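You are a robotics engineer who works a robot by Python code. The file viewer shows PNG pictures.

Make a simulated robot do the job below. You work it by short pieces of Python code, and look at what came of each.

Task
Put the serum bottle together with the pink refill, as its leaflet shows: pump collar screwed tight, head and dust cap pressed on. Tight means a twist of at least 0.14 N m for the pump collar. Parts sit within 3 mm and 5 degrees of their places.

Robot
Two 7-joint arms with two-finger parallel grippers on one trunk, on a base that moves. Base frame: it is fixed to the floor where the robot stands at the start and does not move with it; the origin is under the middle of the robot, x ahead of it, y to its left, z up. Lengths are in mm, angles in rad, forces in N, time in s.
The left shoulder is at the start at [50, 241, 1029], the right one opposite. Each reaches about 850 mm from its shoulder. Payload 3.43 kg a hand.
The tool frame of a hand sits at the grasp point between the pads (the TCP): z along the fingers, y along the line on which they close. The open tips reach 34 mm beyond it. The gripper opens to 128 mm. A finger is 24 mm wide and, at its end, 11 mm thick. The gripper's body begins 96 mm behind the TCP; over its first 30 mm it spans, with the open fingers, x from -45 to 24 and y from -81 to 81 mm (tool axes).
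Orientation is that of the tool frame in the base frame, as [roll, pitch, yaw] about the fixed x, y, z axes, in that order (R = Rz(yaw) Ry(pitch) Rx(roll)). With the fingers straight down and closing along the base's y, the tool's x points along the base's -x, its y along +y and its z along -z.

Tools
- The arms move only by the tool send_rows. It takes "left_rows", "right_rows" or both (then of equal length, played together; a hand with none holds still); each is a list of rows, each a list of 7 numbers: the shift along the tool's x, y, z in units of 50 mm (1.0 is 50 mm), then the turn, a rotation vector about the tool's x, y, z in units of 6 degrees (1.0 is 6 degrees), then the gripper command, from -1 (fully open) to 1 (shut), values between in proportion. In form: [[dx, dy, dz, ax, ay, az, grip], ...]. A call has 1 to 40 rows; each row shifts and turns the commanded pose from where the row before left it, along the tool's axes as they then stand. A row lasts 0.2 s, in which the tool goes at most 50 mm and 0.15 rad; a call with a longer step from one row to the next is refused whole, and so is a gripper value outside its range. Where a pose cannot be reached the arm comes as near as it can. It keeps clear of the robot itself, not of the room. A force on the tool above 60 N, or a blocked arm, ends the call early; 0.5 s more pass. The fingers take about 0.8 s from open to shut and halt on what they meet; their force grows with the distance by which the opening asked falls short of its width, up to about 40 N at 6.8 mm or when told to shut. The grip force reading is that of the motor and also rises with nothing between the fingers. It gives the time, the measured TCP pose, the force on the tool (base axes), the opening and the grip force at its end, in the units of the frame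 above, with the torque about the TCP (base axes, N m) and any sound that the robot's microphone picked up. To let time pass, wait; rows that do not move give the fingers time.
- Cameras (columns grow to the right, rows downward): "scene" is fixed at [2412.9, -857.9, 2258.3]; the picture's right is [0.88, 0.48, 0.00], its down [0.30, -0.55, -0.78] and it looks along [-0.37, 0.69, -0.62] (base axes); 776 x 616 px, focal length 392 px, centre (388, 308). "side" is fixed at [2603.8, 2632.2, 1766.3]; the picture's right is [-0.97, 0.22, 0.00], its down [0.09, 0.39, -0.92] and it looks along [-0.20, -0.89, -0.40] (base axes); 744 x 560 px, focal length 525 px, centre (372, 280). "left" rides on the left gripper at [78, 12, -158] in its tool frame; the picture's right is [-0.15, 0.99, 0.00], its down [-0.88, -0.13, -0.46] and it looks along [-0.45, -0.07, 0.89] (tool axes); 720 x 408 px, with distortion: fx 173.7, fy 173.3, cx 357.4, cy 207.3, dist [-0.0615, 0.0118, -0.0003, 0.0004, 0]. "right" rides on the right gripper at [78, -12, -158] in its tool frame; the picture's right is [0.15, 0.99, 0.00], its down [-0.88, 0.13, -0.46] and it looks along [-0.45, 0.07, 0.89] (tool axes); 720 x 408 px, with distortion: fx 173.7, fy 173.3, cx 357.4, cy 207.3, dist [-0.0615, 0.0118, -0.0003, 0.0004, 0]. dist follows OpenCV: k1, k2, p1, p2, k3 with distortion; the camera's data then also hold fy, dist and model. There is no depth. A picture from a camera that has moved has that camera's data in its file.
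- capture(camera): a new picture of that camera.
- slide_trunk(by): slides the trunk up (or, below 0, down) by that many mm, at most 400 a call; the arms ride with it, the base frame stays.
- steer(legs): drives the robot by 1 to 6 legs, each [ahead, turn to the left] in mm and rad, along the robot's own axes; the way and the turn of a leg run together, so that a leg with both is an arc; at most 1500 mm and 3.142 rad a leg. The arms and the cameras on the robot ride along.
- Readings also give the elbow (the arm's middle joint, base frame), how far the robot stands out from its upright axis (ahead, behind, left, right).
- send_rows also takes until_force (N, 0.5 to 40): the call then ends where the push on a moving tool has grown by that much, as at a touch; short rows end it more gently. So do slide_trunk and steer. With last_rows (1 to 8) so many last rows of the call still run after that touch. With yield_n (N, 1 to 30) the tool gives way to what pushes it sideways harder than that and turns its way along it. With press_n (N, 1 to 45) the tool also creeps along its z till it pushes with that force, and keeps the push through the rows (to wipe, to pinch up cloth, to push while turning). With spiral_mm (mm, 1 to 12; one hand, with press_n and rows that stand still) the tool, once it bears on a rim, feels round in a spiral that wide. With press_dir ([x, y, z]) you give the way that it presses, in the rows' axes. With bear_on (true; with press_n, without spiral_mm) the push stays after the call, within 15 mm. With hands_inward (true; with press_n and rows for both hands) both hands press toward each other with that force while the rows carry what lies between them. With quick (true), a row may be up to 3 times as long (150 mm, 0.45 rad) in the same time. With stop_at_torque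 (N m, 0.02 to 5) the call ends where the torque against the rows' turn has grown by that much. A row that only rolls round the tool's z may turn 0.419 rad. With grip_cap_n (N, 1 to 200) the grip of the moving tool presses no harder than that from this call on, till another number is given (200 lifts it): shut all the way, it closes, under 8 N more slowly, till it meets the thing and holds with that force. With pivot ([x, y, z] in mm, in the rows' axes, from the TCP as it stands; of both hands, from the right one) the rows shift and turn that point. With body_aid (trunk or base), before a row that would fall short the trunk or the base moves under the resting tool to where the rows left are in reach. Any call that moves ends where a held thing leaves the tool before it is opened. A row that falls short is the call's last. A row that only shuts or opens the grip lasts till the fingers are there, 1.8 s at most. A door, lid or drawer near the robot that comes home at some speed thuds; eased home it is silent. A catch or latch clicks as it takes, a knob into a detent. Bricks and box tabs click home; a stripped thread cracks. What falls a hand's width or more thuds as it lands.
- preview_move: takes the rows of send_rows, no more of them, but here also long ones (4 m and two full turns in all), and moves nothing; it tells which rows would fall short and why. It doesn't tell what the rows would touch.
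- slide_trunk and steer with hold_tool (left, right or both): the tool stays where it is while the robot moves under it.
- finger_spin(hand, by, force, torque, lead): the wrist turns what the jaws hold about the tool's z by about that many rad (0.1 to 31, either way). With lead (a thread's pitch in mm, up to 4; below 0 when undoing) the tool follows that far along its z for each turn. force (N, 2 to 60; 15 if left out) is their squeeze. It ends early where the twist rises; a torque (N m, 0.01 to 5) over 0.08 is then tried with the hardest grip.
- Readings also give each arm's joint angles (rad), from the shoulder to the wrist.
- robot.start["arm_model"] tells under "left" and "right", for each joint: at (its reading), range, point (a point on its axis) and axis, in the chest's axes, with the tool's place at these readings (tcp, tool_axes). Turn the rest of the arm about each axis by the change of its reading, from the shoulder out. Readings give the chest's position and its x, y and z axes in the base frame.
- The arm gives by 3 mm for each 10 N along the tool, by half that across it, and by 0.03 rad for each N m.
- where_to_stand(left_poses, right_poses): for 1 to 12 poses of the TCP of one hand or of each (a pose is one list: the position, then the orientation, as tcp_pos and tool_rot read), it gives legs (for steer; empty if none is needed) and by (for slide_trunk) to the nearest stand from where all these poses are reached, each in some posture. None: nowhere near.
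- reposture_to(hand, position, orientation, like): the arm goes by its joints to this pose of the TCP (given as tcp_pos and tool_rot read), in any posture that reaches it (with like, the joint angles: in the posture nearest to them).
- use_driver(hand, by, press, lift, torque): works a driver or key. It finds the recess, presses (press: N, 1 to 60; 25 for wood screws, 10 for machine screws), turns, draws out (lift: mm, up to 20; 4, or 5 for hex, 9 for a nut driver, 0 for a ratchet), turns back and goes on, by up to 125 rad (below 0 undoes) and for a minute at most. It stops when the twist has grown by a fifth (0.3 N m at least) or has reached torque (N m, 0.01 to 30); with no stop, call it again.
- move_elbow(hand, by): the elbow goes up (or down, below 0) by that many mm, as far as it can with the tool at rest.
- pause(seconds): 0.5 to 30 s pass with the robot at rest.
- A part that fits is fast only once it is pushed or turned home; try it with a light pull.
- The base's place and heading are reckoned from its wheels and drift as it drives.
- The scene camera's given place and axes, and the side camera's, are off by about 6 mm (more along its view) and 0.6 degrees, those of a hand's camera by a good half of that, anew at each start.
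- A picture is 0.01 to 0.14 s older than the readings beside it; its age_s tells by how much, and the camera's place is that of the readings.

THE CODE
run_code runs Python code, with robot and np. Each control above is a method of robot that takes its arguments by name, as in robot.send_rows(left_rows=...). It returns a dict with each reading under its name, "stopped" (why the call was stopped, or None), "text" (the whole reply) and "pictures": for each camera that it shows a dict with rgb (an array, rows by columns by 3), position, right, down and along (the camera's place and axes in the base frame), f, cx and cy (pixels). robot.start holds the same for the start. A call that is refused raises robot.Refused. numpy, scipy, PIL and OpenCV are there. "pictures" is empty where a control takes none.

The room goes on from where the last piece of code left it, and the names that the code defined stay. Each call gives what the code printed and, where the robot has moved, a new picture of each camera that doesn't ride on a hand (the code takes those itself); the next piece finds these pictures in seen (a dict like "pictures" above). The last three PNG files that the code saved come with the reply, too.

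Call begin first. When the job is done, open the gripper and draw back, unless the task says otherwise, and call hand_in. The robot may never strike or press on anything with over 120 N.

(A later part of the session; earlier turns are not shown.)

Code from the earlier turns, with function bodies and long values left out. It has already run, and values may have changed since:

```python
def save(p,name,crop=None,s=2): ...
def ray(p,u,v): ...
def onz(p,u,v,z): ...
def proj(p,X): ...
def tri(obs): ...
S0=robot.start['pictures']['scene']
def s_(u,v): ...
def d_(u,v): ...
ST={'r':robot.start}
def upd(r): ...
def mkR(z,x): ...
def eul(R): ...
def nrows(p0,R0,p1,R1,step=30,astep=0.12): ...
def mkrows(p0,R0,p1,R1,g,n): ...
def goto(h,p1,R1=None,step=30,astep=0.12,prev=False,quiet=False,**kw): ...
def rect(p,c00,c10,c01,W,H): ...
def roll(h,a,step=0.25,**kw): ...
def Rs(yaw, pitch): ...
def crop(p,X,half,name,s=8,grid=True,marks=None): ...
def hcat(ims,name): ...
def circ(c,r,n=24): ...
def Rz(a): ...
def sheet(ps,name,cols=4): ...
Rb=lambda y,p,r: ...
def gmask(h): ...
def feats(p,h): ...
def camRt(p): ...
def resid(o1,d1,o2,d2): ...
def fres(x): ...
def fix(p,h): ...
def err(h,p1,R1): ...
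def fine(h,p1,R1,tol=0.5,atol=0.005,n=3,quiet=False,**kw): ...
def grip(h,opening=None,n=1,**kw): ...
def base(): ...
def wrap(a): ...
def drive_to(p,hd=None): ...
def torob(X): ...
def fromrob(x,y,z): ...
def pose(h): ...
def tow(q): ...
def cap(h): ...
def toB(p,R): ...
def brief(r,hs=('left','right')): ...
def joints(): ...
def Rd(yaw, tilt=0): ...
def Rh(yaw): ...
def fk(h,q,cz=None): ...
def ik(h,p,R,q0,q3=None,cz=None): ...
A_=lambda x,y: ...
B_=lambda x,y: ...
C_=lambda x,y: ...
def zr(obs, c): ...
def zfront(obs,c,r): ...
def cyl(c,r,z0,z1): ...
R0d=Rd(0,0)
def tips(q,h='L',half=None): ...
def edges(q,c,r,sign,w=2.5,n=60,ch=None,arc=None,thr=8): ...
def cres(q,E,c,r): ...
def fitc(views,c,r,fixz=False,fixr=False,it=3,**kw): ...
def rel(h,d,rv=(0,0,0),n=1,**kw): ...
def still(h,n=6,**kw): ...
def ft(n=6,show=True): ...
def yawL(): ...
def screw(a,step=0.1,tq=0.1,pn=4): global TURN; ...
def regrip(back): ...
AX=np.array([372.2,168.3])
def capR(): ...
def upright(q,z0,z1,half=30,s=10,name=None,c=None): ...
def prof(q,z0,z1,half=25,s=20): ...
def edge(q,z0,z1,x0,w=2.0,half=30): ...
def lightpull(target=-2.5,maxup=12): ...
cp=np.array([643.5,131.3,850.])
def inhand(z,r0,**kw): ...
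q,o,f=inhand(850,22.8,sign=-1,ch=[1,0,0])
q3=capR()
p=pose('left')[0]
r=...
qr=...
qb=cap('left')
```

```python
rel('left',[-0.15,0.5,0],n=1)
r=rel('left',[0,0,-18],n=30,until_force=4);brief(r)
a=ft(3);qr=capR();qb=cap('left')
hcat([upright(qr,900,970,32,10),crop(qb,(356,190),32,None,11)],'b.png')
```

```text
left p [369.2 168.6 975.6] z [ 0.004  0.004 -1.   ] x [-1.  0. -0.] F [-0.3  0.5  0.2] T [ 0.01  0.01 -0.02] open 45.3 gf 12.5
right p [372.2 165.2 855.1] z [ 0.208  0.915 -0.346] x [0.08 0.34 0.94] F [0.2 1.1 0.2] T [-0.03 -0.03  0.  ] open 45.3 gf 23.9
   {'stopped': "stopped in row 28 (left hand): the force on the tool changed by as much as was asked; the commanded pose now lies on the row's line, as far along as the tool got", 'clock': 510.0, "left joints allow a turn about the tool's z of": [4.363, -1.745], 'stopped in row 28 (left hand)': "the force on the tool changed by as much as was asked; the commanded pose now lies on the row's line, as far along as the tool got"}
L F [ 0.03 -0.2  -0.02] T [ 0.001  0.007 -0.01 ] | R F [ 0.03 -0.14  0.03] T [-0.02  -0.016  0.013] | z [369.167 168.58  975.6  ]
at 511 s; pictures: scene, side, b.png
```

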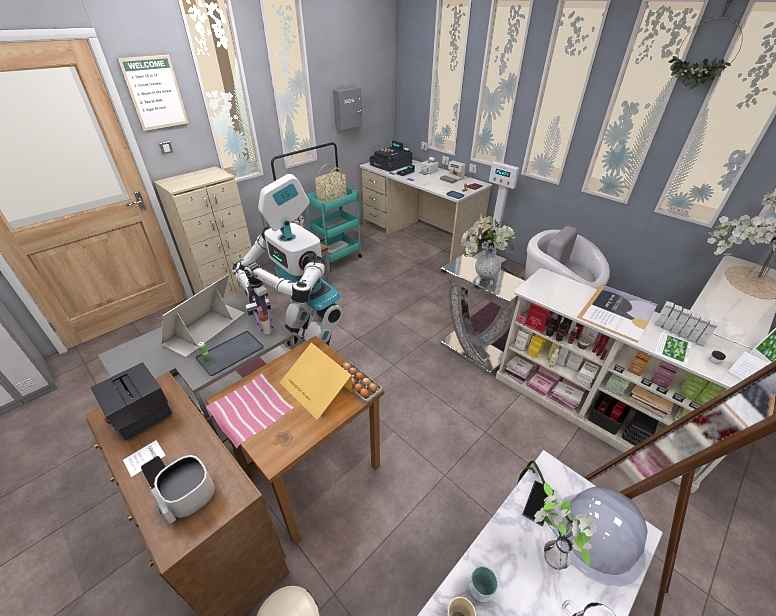

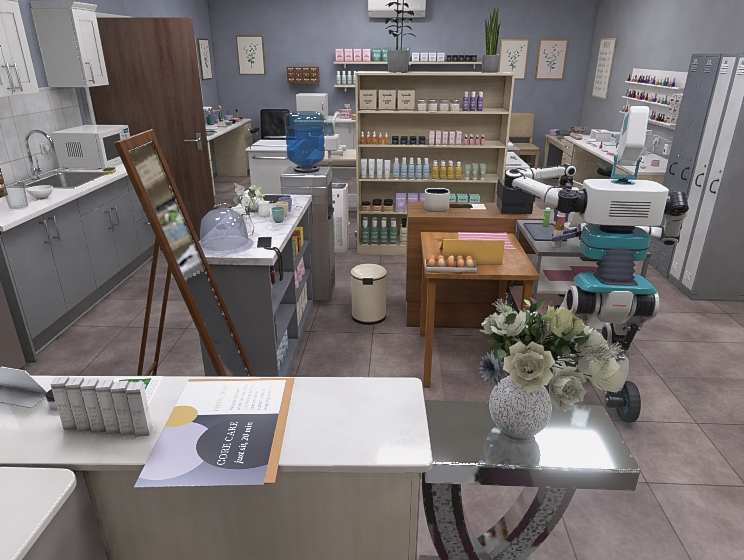

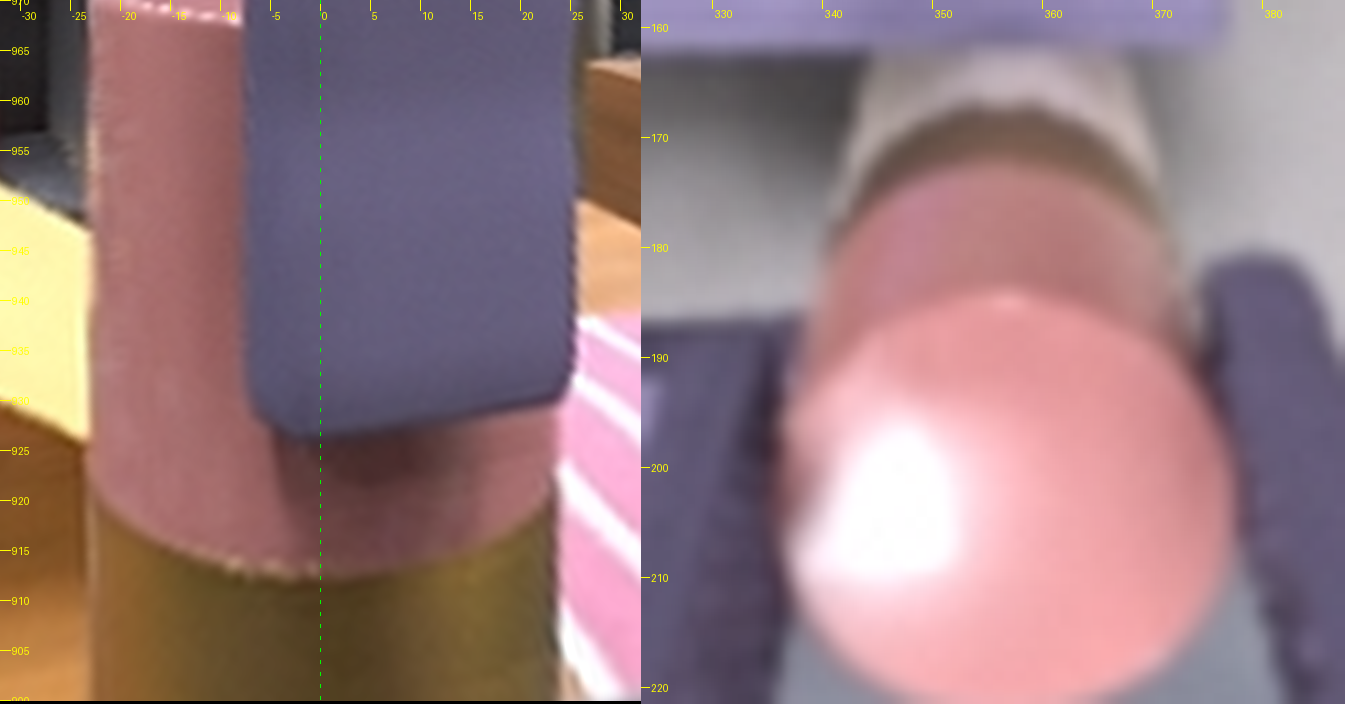

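```python
still('left',5,grip_cap_n=30)
ims=[upright(capR(),900,975,28,8)]
for f in(7,13,20):
    r=still('left',14,press_n=f,bear_on=True)
    a=ft(2);q=capR();ims.append(upright(q,900,975,28,8))
hcat(ims,'a.png')
```

```text
left p [369.2 168.6 975.6] z [ 0.004  0.004 -1.   ] x [-1.  0. -0.] F [ 0.  -0.5  0.1] T [-0.03 -0.02 -0.01] open 45.1 gf 27.4
right p [372.2 165.2 855.1] z [ 0.21   0.914 -0.346] x [0.08 0.34 0.94] F [-0.3  1.2 -0.2] T [-0.   -0.03  0.04] open 45.3 gf 23.5
   {'stopped': None, 'clock': 512.6, "left joints allow a turn about the tool's z of": [4.363, -1.745]}
left p [369.1 168.5 975.5] z [ 0.004  0.004 -1.   ] x [-1.  0. -0.] F [0.6 0.4 7. ] T [ 0.06  0.08 -0.01] open 45.1 gf 28.0
right p [372.2 165.1 855.1] z [ 0.21   0.915 -0.345] x [0.08 0.34 0.94] F [ 1.7 -0.1  0. ] T [-0.02 -0.03  0.  ] open 45.3 gf 24.2
   {'stopped': None, 'clock': 515.6, 'left_still pressing with': 7, "left joints allow a turn about the tool's z of": [4.363, -1.745]}
L F [-0.88  0.4   7.07] T [0.071 0.042 0.02 ] | R F [ 0.82 -0.31  0.  ] T [-0.021 -0.001  0.   ] | z [369.1   168.455 975.5  ]
left p [369.1 168.2 975.5] z [ 0.004  0.004 -1.   ] x [-1.  0. -0.] F [-0.5  1.7 11.1] T [0.09 0.08 0.  ] open 45.1 gf 27.8
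right p [372.1 165.  855.1] z [ 0.21   0.915 -0.345] x [0.08 0.34 0.94] F [ 1.2 -1.9  0.6] T [-0.01  0.04  0.02] open 45.3 gf 23.7
   {'stopped': None, 'clock': 519.8, 'left_still pressing with': 13, "left joints allow a turn about the tool's z of": [4.363, -1.745], 'heard': 'snap'}
L F [-1.14  1.6  12.49] T [ 0.077  0.111 -0.015] | R F [ 1.35 -0.18  0.  ] T [ 0.018 -0.026 -0.01 ] | z [369.061 168.235 975.5  ]
left p [371.2 168.8 975.7] z [ 0.006  0.005 -1.   ] x [-1.    0.   -0.01] F [-2.1  2.3 20.4] T [0.15 0.16 0.01] open 45.1 gf 27.4
right p [372.1 164.9 855.5] z [ 0.209  0.915 -0.344] x [0.08 0.33 0.94] F [ 3.4  0.4 -1. ] T [ 0.03 -0.    0.05] open 45.3 gf 23.9
   {'stopped': None, 'clock': 523.8, 'left_still pressing with': 20, "left joints allow a turn about the tool's z of": [4.363, -1.745]}
L F [-1.92  2.43 20.03] T [0.118 0.165 0.005] | R F [ 2.64 -0.81 -0.12] T [0.037 0.016 0.005] | z [371.199 168.763 975.7  ]
at 525 s; pictures: scene, side, a.png
```

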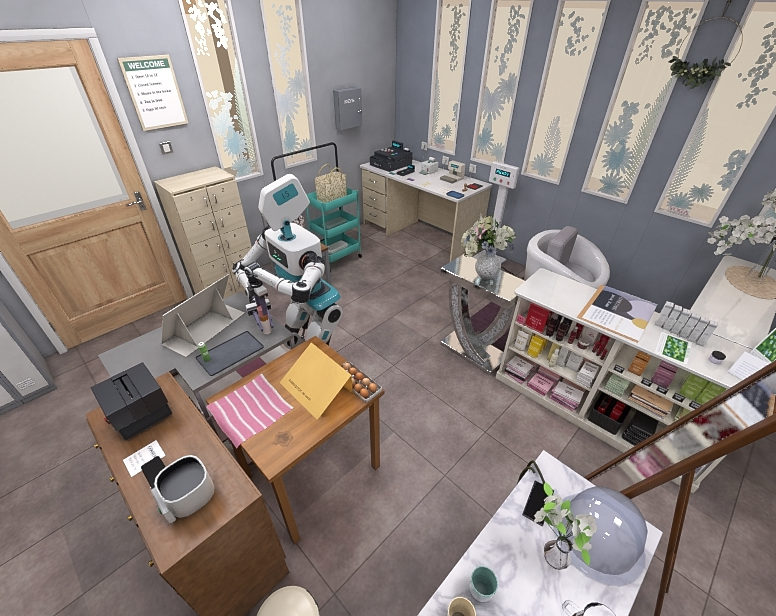

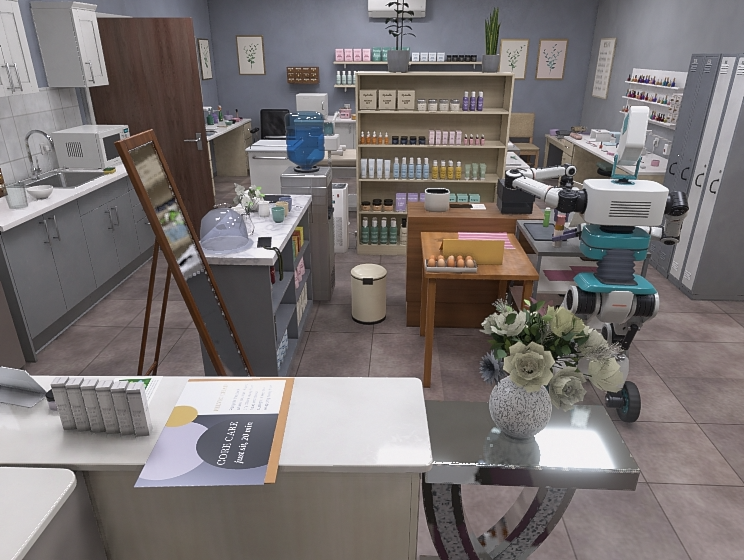

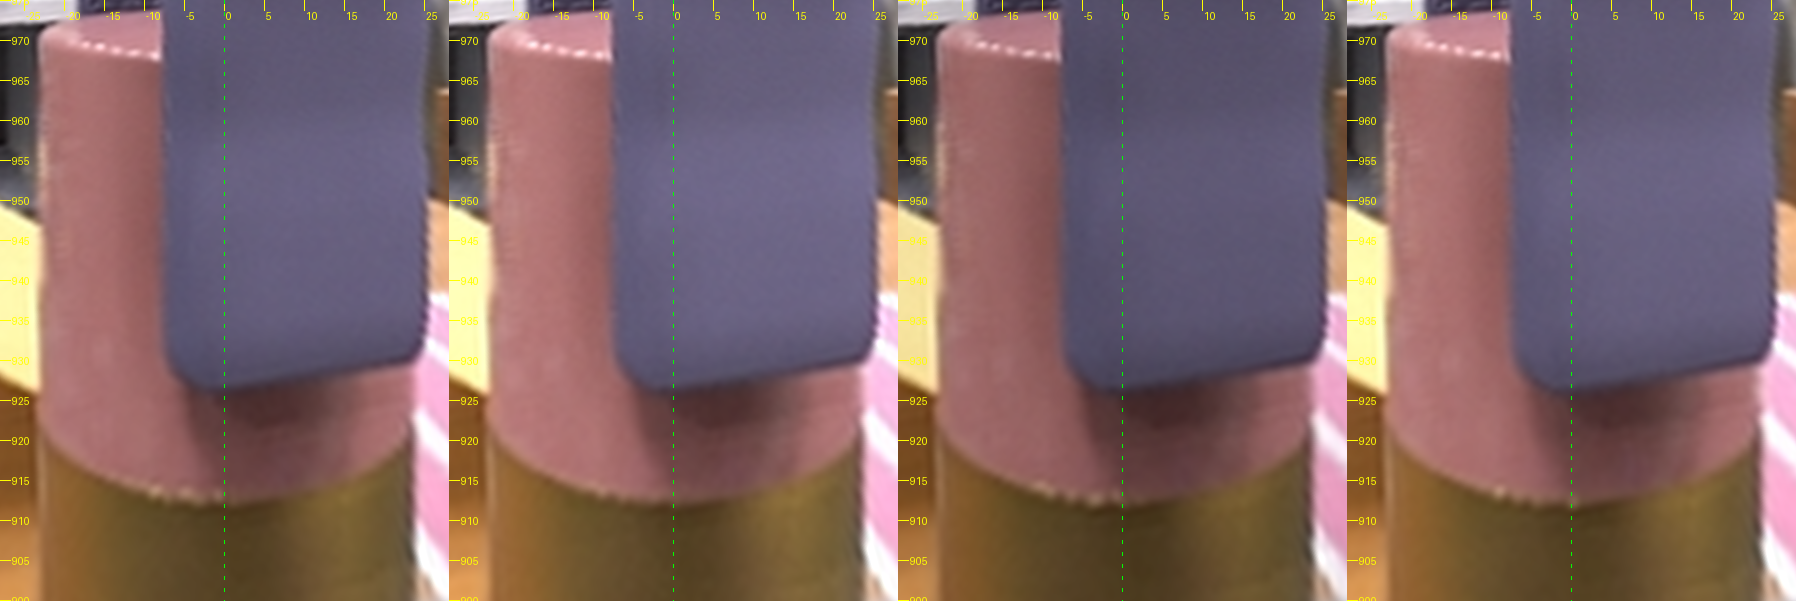

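```python
z00=pose('left')[0][2]
f=lightpull(target=-2.2,maxup=13);a=ft(2);q1=capR()
rel('left',[0,0,0.3*f])
grip('left',66)
r=rel('left',[0,0,60],n=6);brief(r,('left',))
q2=capR()
hcat([upright(q,870,980,30,8) for q in(q1,q2)],'a.png');save(q2,'r.png')
```

```text
up 2.5 Fz 12.98 z 975.8 
up 5.0 Fz 8.22 z 975.9 
up 7.29 Fz 2.2 z 976.0 
up 8.26 Fz 0.36 z 975.6 
up 8.82 Fz -0.28 z 975.6 
up 9.25 Fz -2.57 z 975.8 
L F [ 0.27  0.4  -2.81] T [-0.027 -0.013  0.005] | R F [-0.28 -0.3   0.03] T [0.021 0.001 0.025] | z [372.023 168.797 975.7  ]
left p [371.9 168.5 975.7] z [ 0.002 -0.002 -1.   ] x [-1.  0. -0.] F [-0.1  0.4  0.7] T [-0.02  0.02  0.01] open 65.8 gf 0.0
   {'stopped': None, 'clock': 532.9, "left joints allow a turn about the tool's z of": [4.363, -1.745]}
left p [ 369.4  169.  1036.7] z [ 0.002 -0.002 -1.   ] x [-1.  0. -0.] F [0.5 0.2 1. ] T [-0.01  0.01  0.01] open 65.8 gf 0.1
   {'stopped': None, 'clock': 534.5, "left joints allow a turn about the tool's z of": [4.363, -1.745]}
at 534 s; pictures: scene, side, a.png, r.png
```

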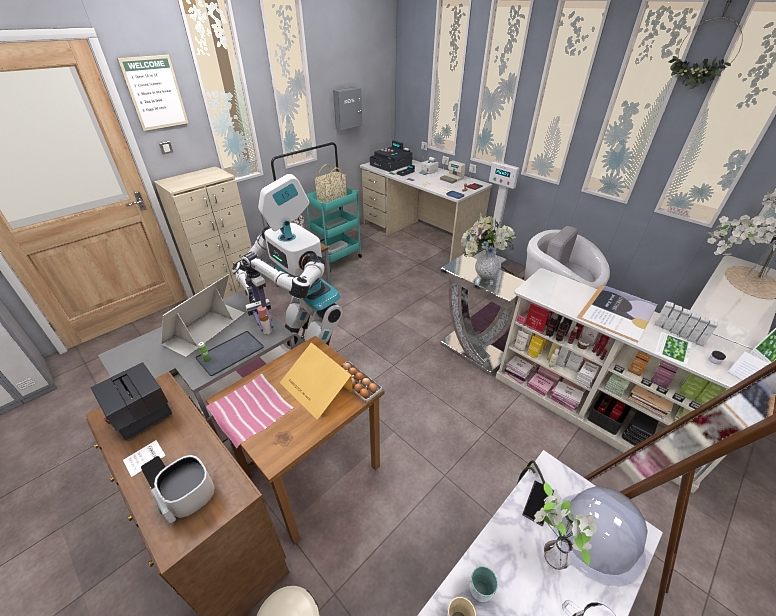

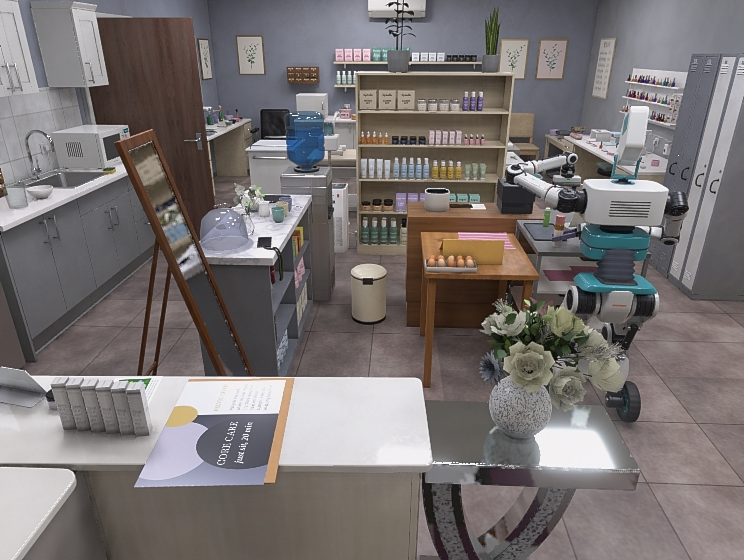

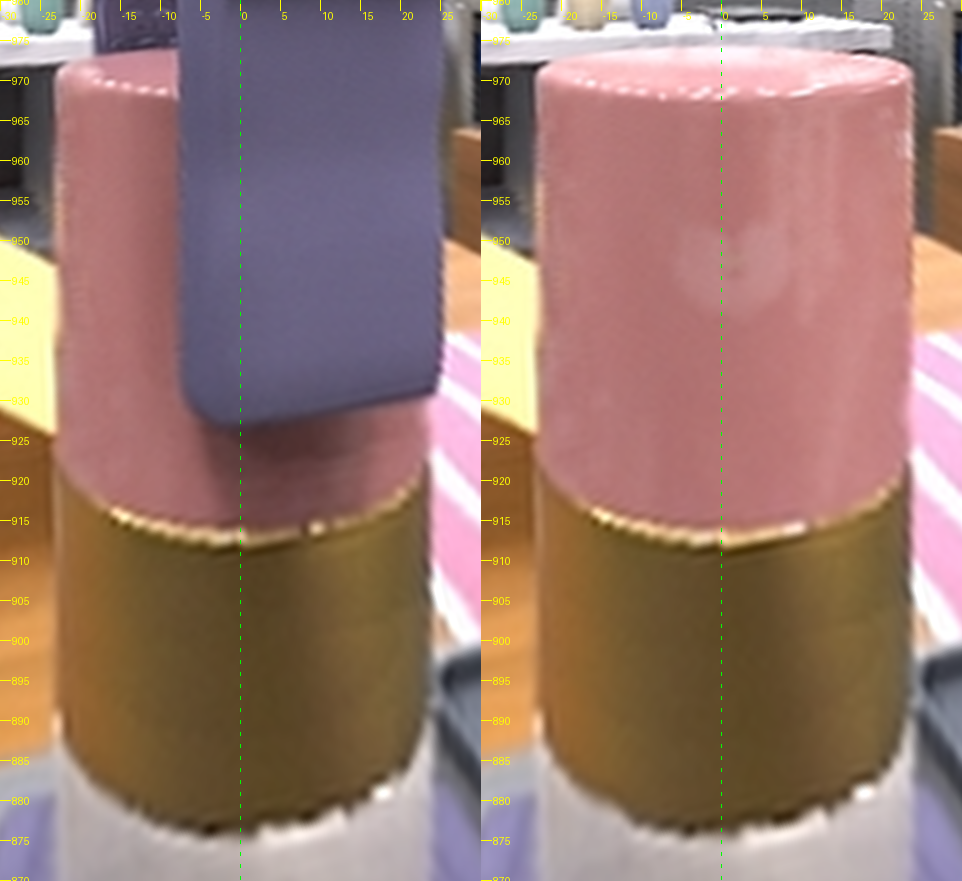

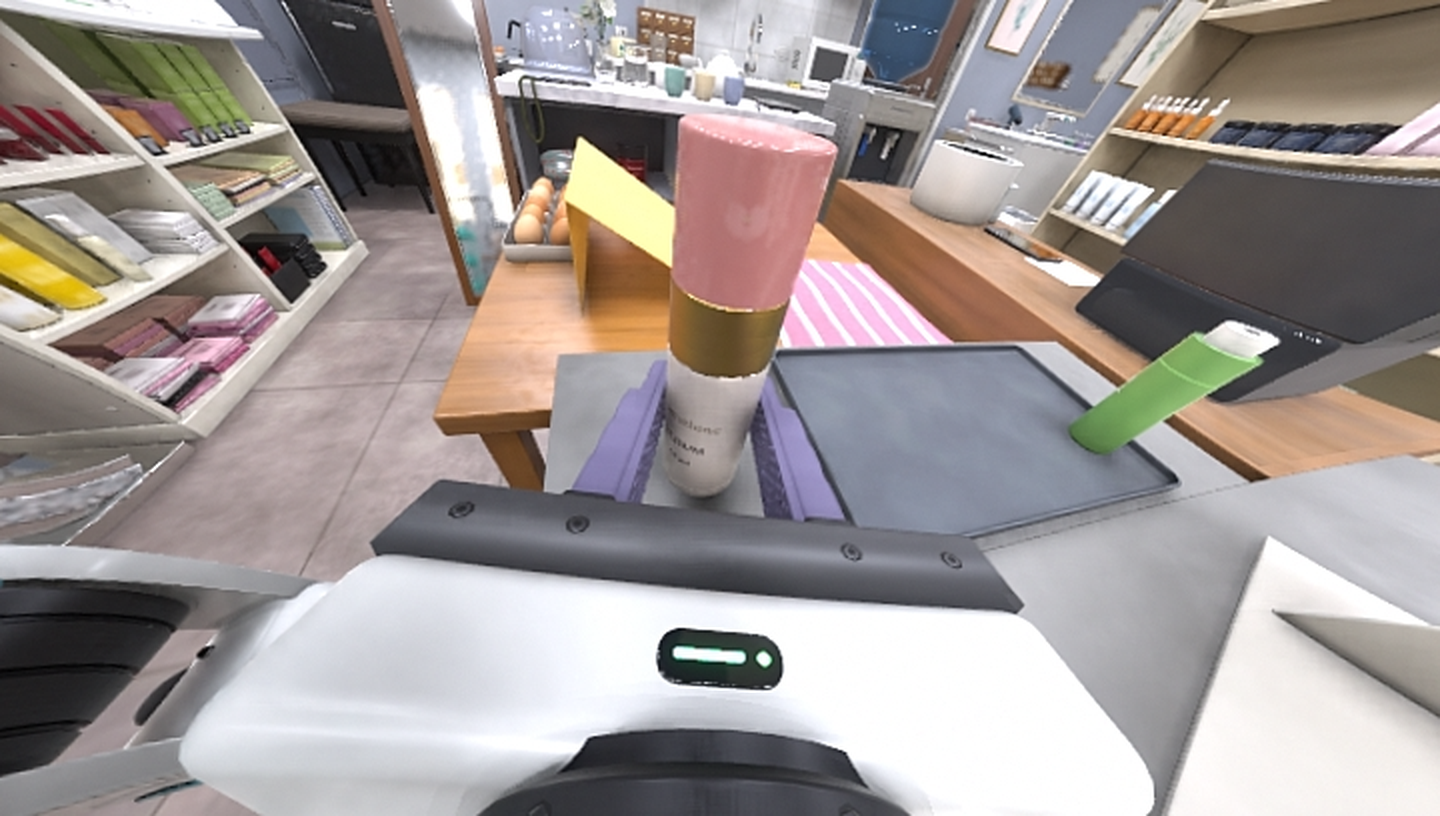

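```python
grip('left',16)
p=pose('left')[0]
r=rel('left',[371.5-p[0],168.5-p[1],1012-p[2]],n=6,until_force=3);brief(r,('left',))
r=rel('left',[0,0,-10],n=14,until_force=3);brief(r,('left',))
r=still('left',12,press_n=12);q1=capR()
r=rel('left',[0,0,60],n=8);brief(r,('left',))
goto('left',[380,260,1120],R0d,step=20)
grip('left',128)
q2=capR()
grip('right',80)
p,R=pose('right')
goto('right',p-85*R[:,2],R,prev=True)
hcat([upright(q,870,980,30,8) for q in(q1,q2)],'a.png')
```

```text
left p [ 371.   168.2 1036.7] z [ 0.002 -0.002 -1.   ] x [-1.  0. -0.] F [0.3 0.4 0.5] T [ 0.03  0.04 -0.01] open 15.8 gf 0.0
   {'stopped': None, 'clock': 536.2, "left joints allow a turn about the tool's z of": [4.363, -1.745]}
left p [ 369.9  169.1 1012.3] z [ 0.002 -0.002 -1.   ] x [-1.  0. -0.] F [0.3 0.1 0.1] T [-0.02  0.04 -0.04] open 15.8 gf 0.1
   {'stopped': None, 'clock': 537.8, "left joints allow a turn about the tool's z of": [4.363, -1.745]}
left p [ 369.8  168.7 1005.2] z [ 0.002 -0.002 -1.   ] x [-1.  0. -0.] F [ 0.6 -0.4  0.7] T [ 0.01 -0.01  0.  ] open 15.8 gf 0.2
   {'stopped': "stopped in row 12 (left hand): the force on the tool changed by as much as was asked; the commanded pose now lies on the row's line, as far along as the tool got", 'clock': 540.7, "left joints allow a turn about the tool's z of": [4.363, -1.745], 'stopped in row 12 (left hand)': "the force on the tool changed by as much as was asked; the commanded pose now lies on the row's line, as far along as the tool got"}
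left p [ 369.7  168.3 1004.9] z [ 0.004 -0.001 -1.   ] x [-1.  0. -0.] F [-1.3  1.5 13.2] T [0.11 0.09 0.02] open 15.8 gf 0.2
right p [372.2 165.1 855.5] z [ 0.21   0.915 -0.346] x [0.08 0.34 0.94] F [ 1.5 -0.4 -0.1] T [-0.01  0.02 -0.02] open 45.3 gf 23.6
   {'stopped': None, 'clock': 543.5, "left joints allow a turn about the tool's z of": [4.363, -1.745]}
left p [ 369.7  169.5 1059.4] z [ 0.002 -0.002 -1.   ] x [-1.  0. -0.] F [ 0.3 -0.6  0.3] T [-0.02 -0.01  0.  ] open 15.8 gf 0.1
   {'stopped': None, 'clock': 545.5, "left joints allow a turn about the tool's z of": [4.363, -1.745]}
left p [ 379.8  261.3 1119.6] z [ 0.002 -0.004 -1.   ] x [-1.  0. -0.] F [-0.6 -0.1 -0.3] T [0.01 0.01 0.02] open 15.8 gf 0.0
   {'stopped': None, 'clock': 547.2, "left joints allow a turn about the tool's z of": [4.014, -2.094]}
left p [ 380.1  261.3 1119.7] z [ 0.002 -0.004 -1.   ] x [-1.  0. -0.] F [-0.1 -0.2 -0.5] T [ 0.02 -0.02 -0.02] open 127.9 gf 0.1
   {'stopped': None, 'clock': 548.7, "left joints allow a turn about the tool's z of": [4.014, -2.094]}
right p [372.3 165.4 855.7] z [ 0.212  0.913 -0.349] x [0.08 0.34 0.94] F [-0.1  0.6 -0.7] T [ 0.04 -0.02 -0.01] open 80.5 gf 0.0
   {'stopped': None, 'clock': 549.5, "right joints allow a turn about the tool's z of": [2.443, -3.665]}
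every row is in reach
at 550 s; pictures: scene, side, a.png
```

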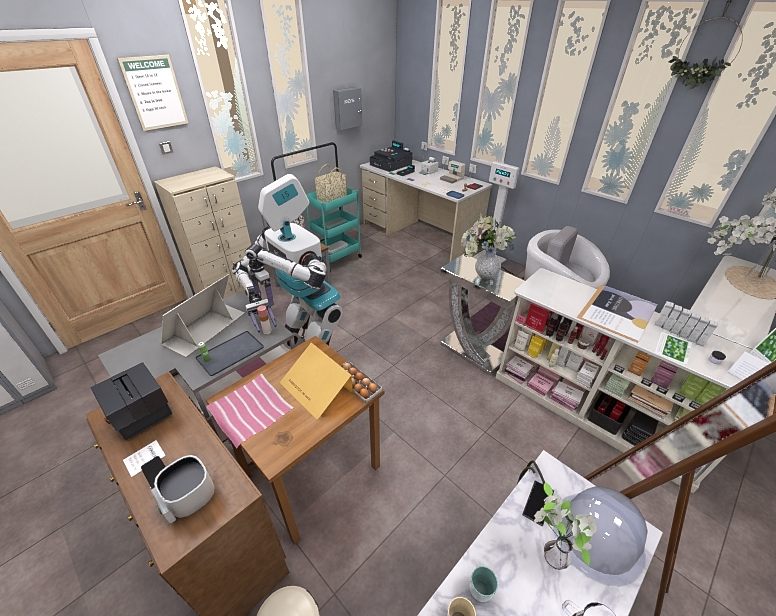

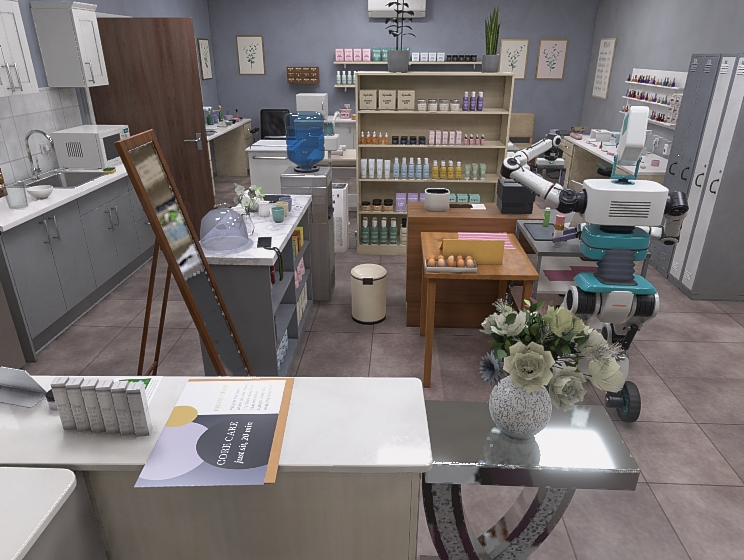

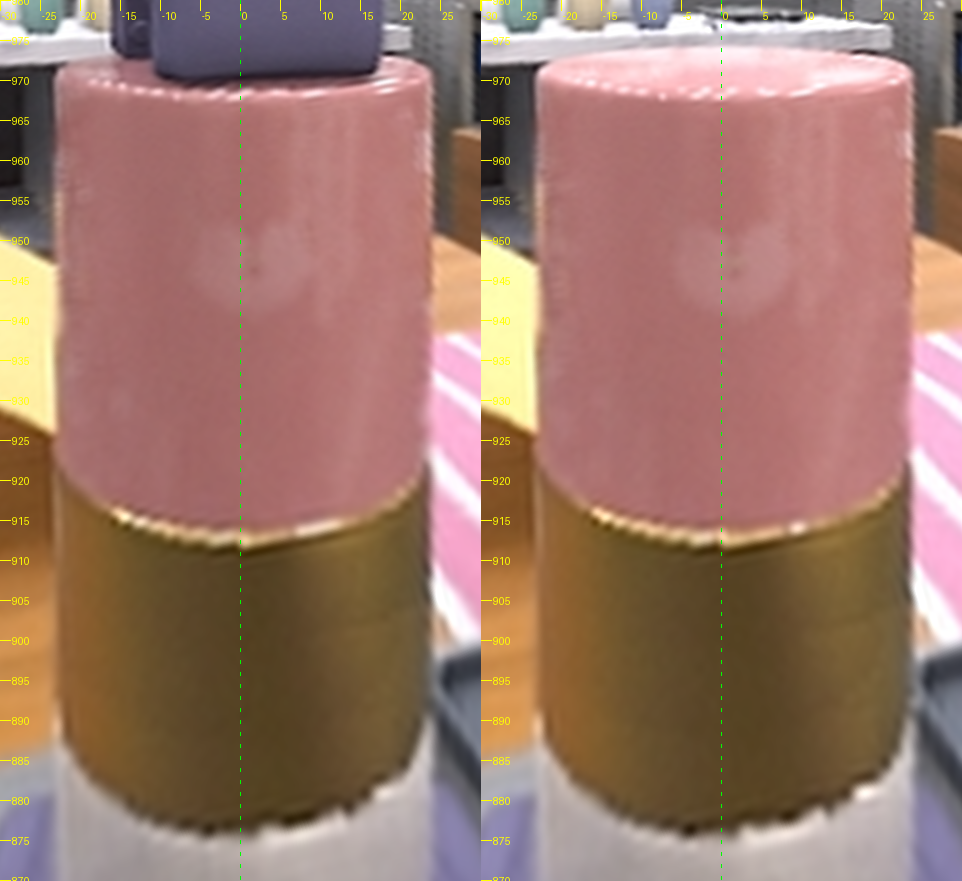

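```python
p,R=pose('right')
goto('right',p-85*R[:,2],R,step=10);joints()
qf=cap('right')
r=upd(robot.steer(legs=[[-180,0]]));brief(r)
grip('right',128)
r=upd(robot.pause(seconds=2));brief(r)
save(qf,'r.png');ql=cap('left');qg=cap('right');save(qg,'r2.png')
sc=robot.capture(camera='scene')['pictures']['scene']
hcat([crop(S0,(215,340),85,None,4,grid=False),crop(sc,(215,340),85,None,4,grid=False)],'a.png')
```

```text
right p [352.6  86.9 885.8] z [ 0.212  0.913 -0.347] x [0.08 0.34 0.94] F [-0.1  0.2  0.2] T [ 0.01 -0.02  0.03] open 80.5 gf 0.1
   {'stopped': None, 'clock': 551.7, "right joints allow a turn about the tool's z of": [3.665, -3.84]}
left [2.21, 0.962, -1.625, 1.864, 2.075, -1.902, 0.979] elbow [ 212.665  483.444 1245.4  ]
right [0.77, 0.677, -1.339, 2.166, -2.328, 0.438, 0.093] elbow [ 233.477 -417.67   955.3  ]
chest [   2.685    0.793 1133.9  ] [1012.7, 663.6, -1.858]
left p [ 194.8  261.6 1120.6] z [ 0.    -0.003 -1.   ] x [-1. -0.  0.] F [-0.7 -0.4  0.2] T [0.02 0.02 0.  ] open 127.9 gf 0.0
right p [168.6  89.8 885.6] z [ 0.209  0.915 -0.346] x [0.08 0.34 0.94] F [ 0.   0.2 -0.6] T [ 0.02 -0.01  0.01] open 80.5 gf 0.1
   {'stopped': None, 'clock': 553.5}
right p [168.1  89.8 885.3] z [ 0.21   0.914 -0.347] x [0.08 0.34 0.94] F [0.4 0.2 0.7] T [ 0.02 -0.02 -0.01] open 127.9 gf 0.1
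   {'stopped': None, 'clock': 554.6, "right joints allow a turn about the tool's z of": [3.665, -3.84]}
left p [ 194.5  261.5 1120.4] z [ 0.    -0.003 -1.   ] x [-1. -0.  0.] F [-0.3 -1.  -1. ] T [0.02 0.04 0.  ] open 127.9 gf 0.1
right p [168.1  89.8 885.3] z [ 0.21   0.914 -0.347] x [0.08 0.34 0.94] F [-0.1 -0.  -0.1] T [ 0.04 -0.01  0.04] open 127.9 gf 0.0
   {'stopped': None, 'clock': 556.6}
at 557 s; pictures: scene, side, r.png, r2.png, a.png
```

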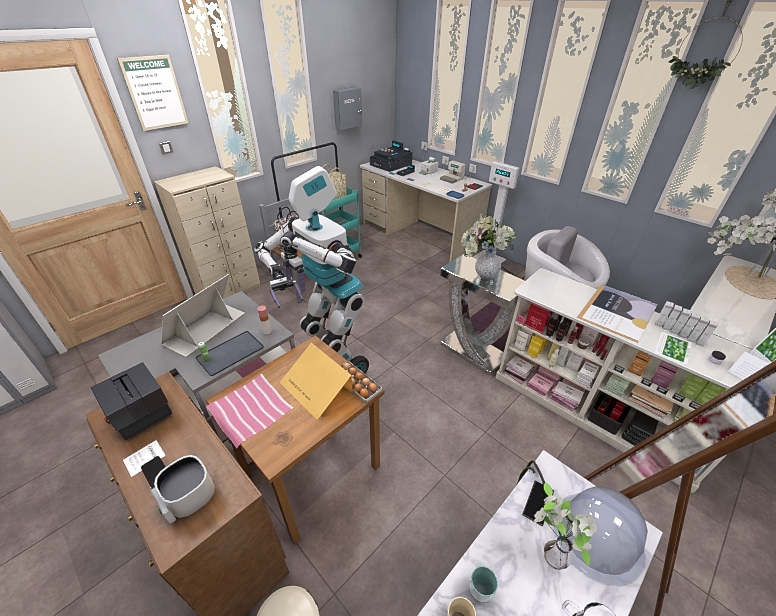

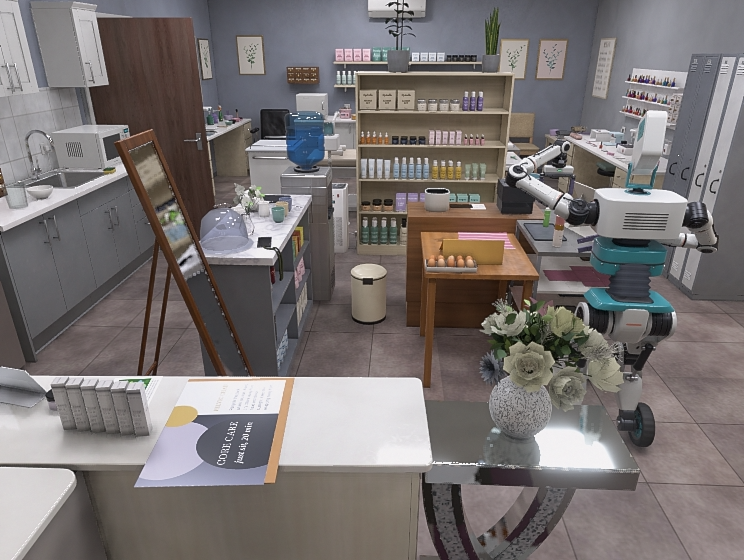

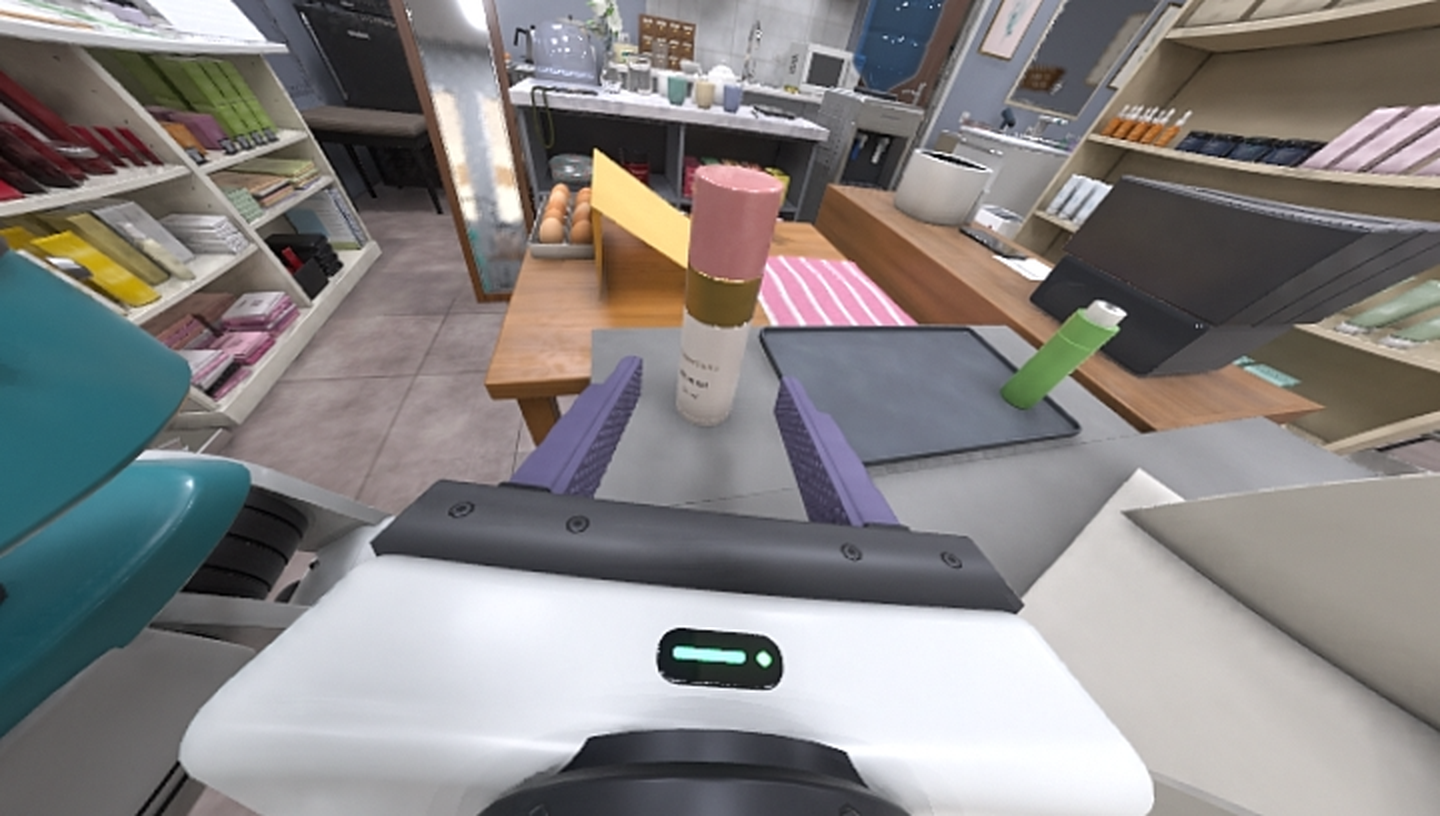

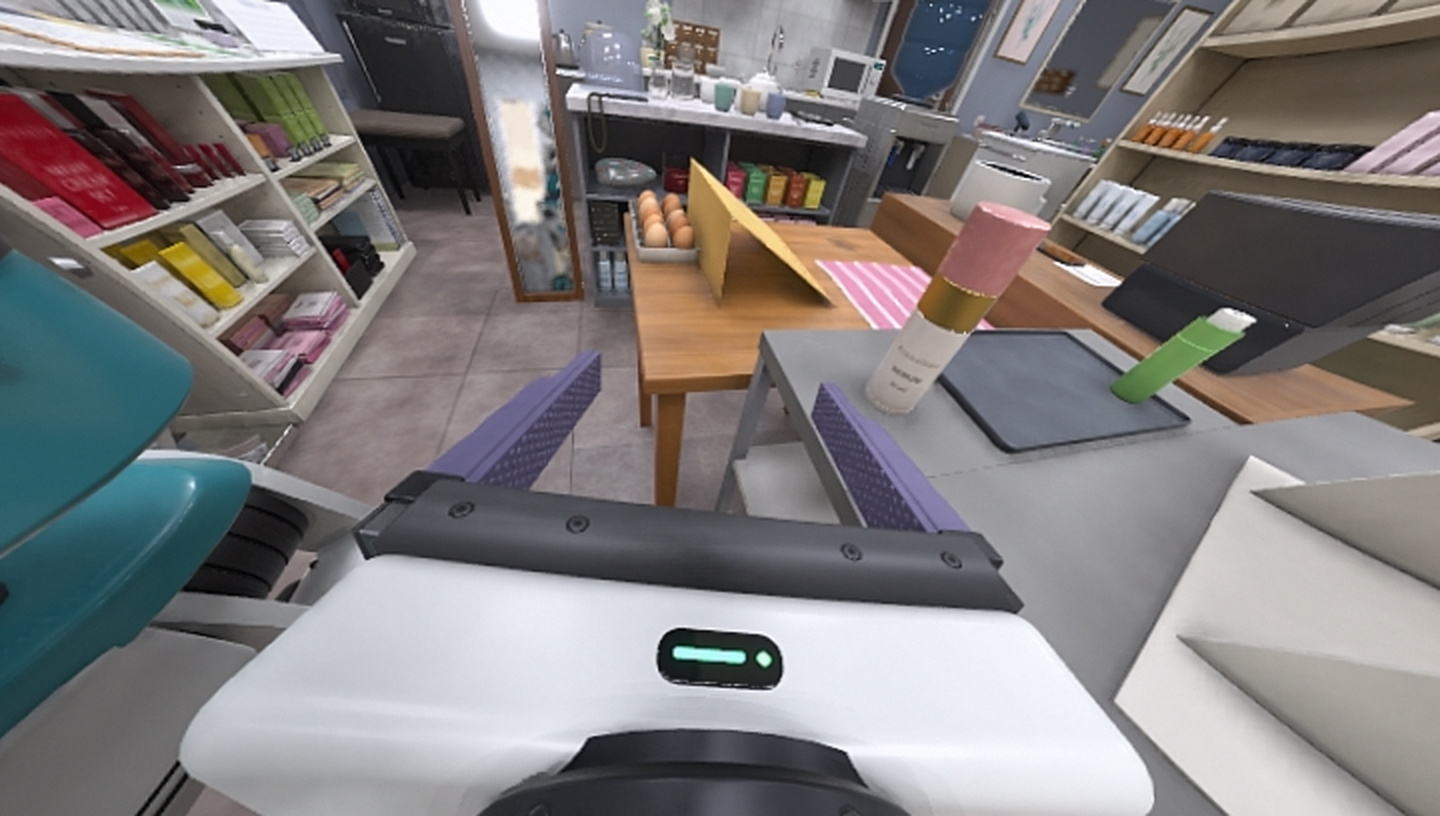

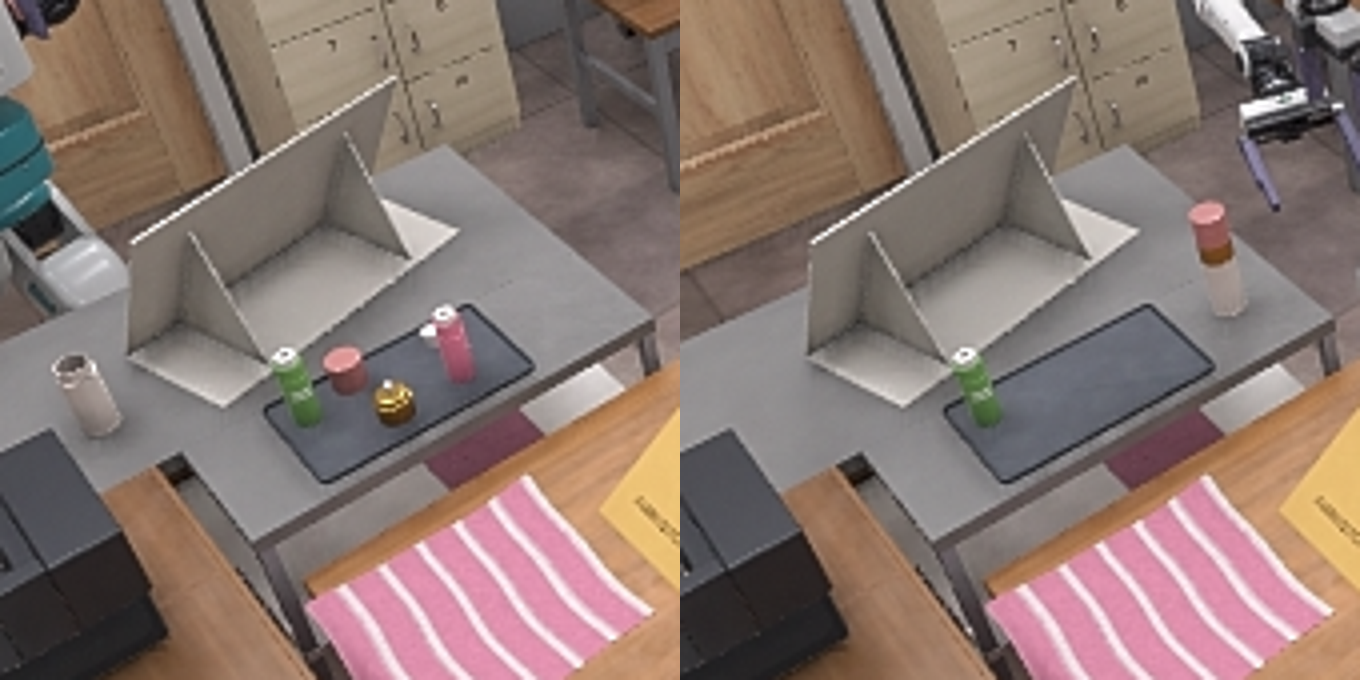

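Request:
hand_in()

```text
Handed in.
```

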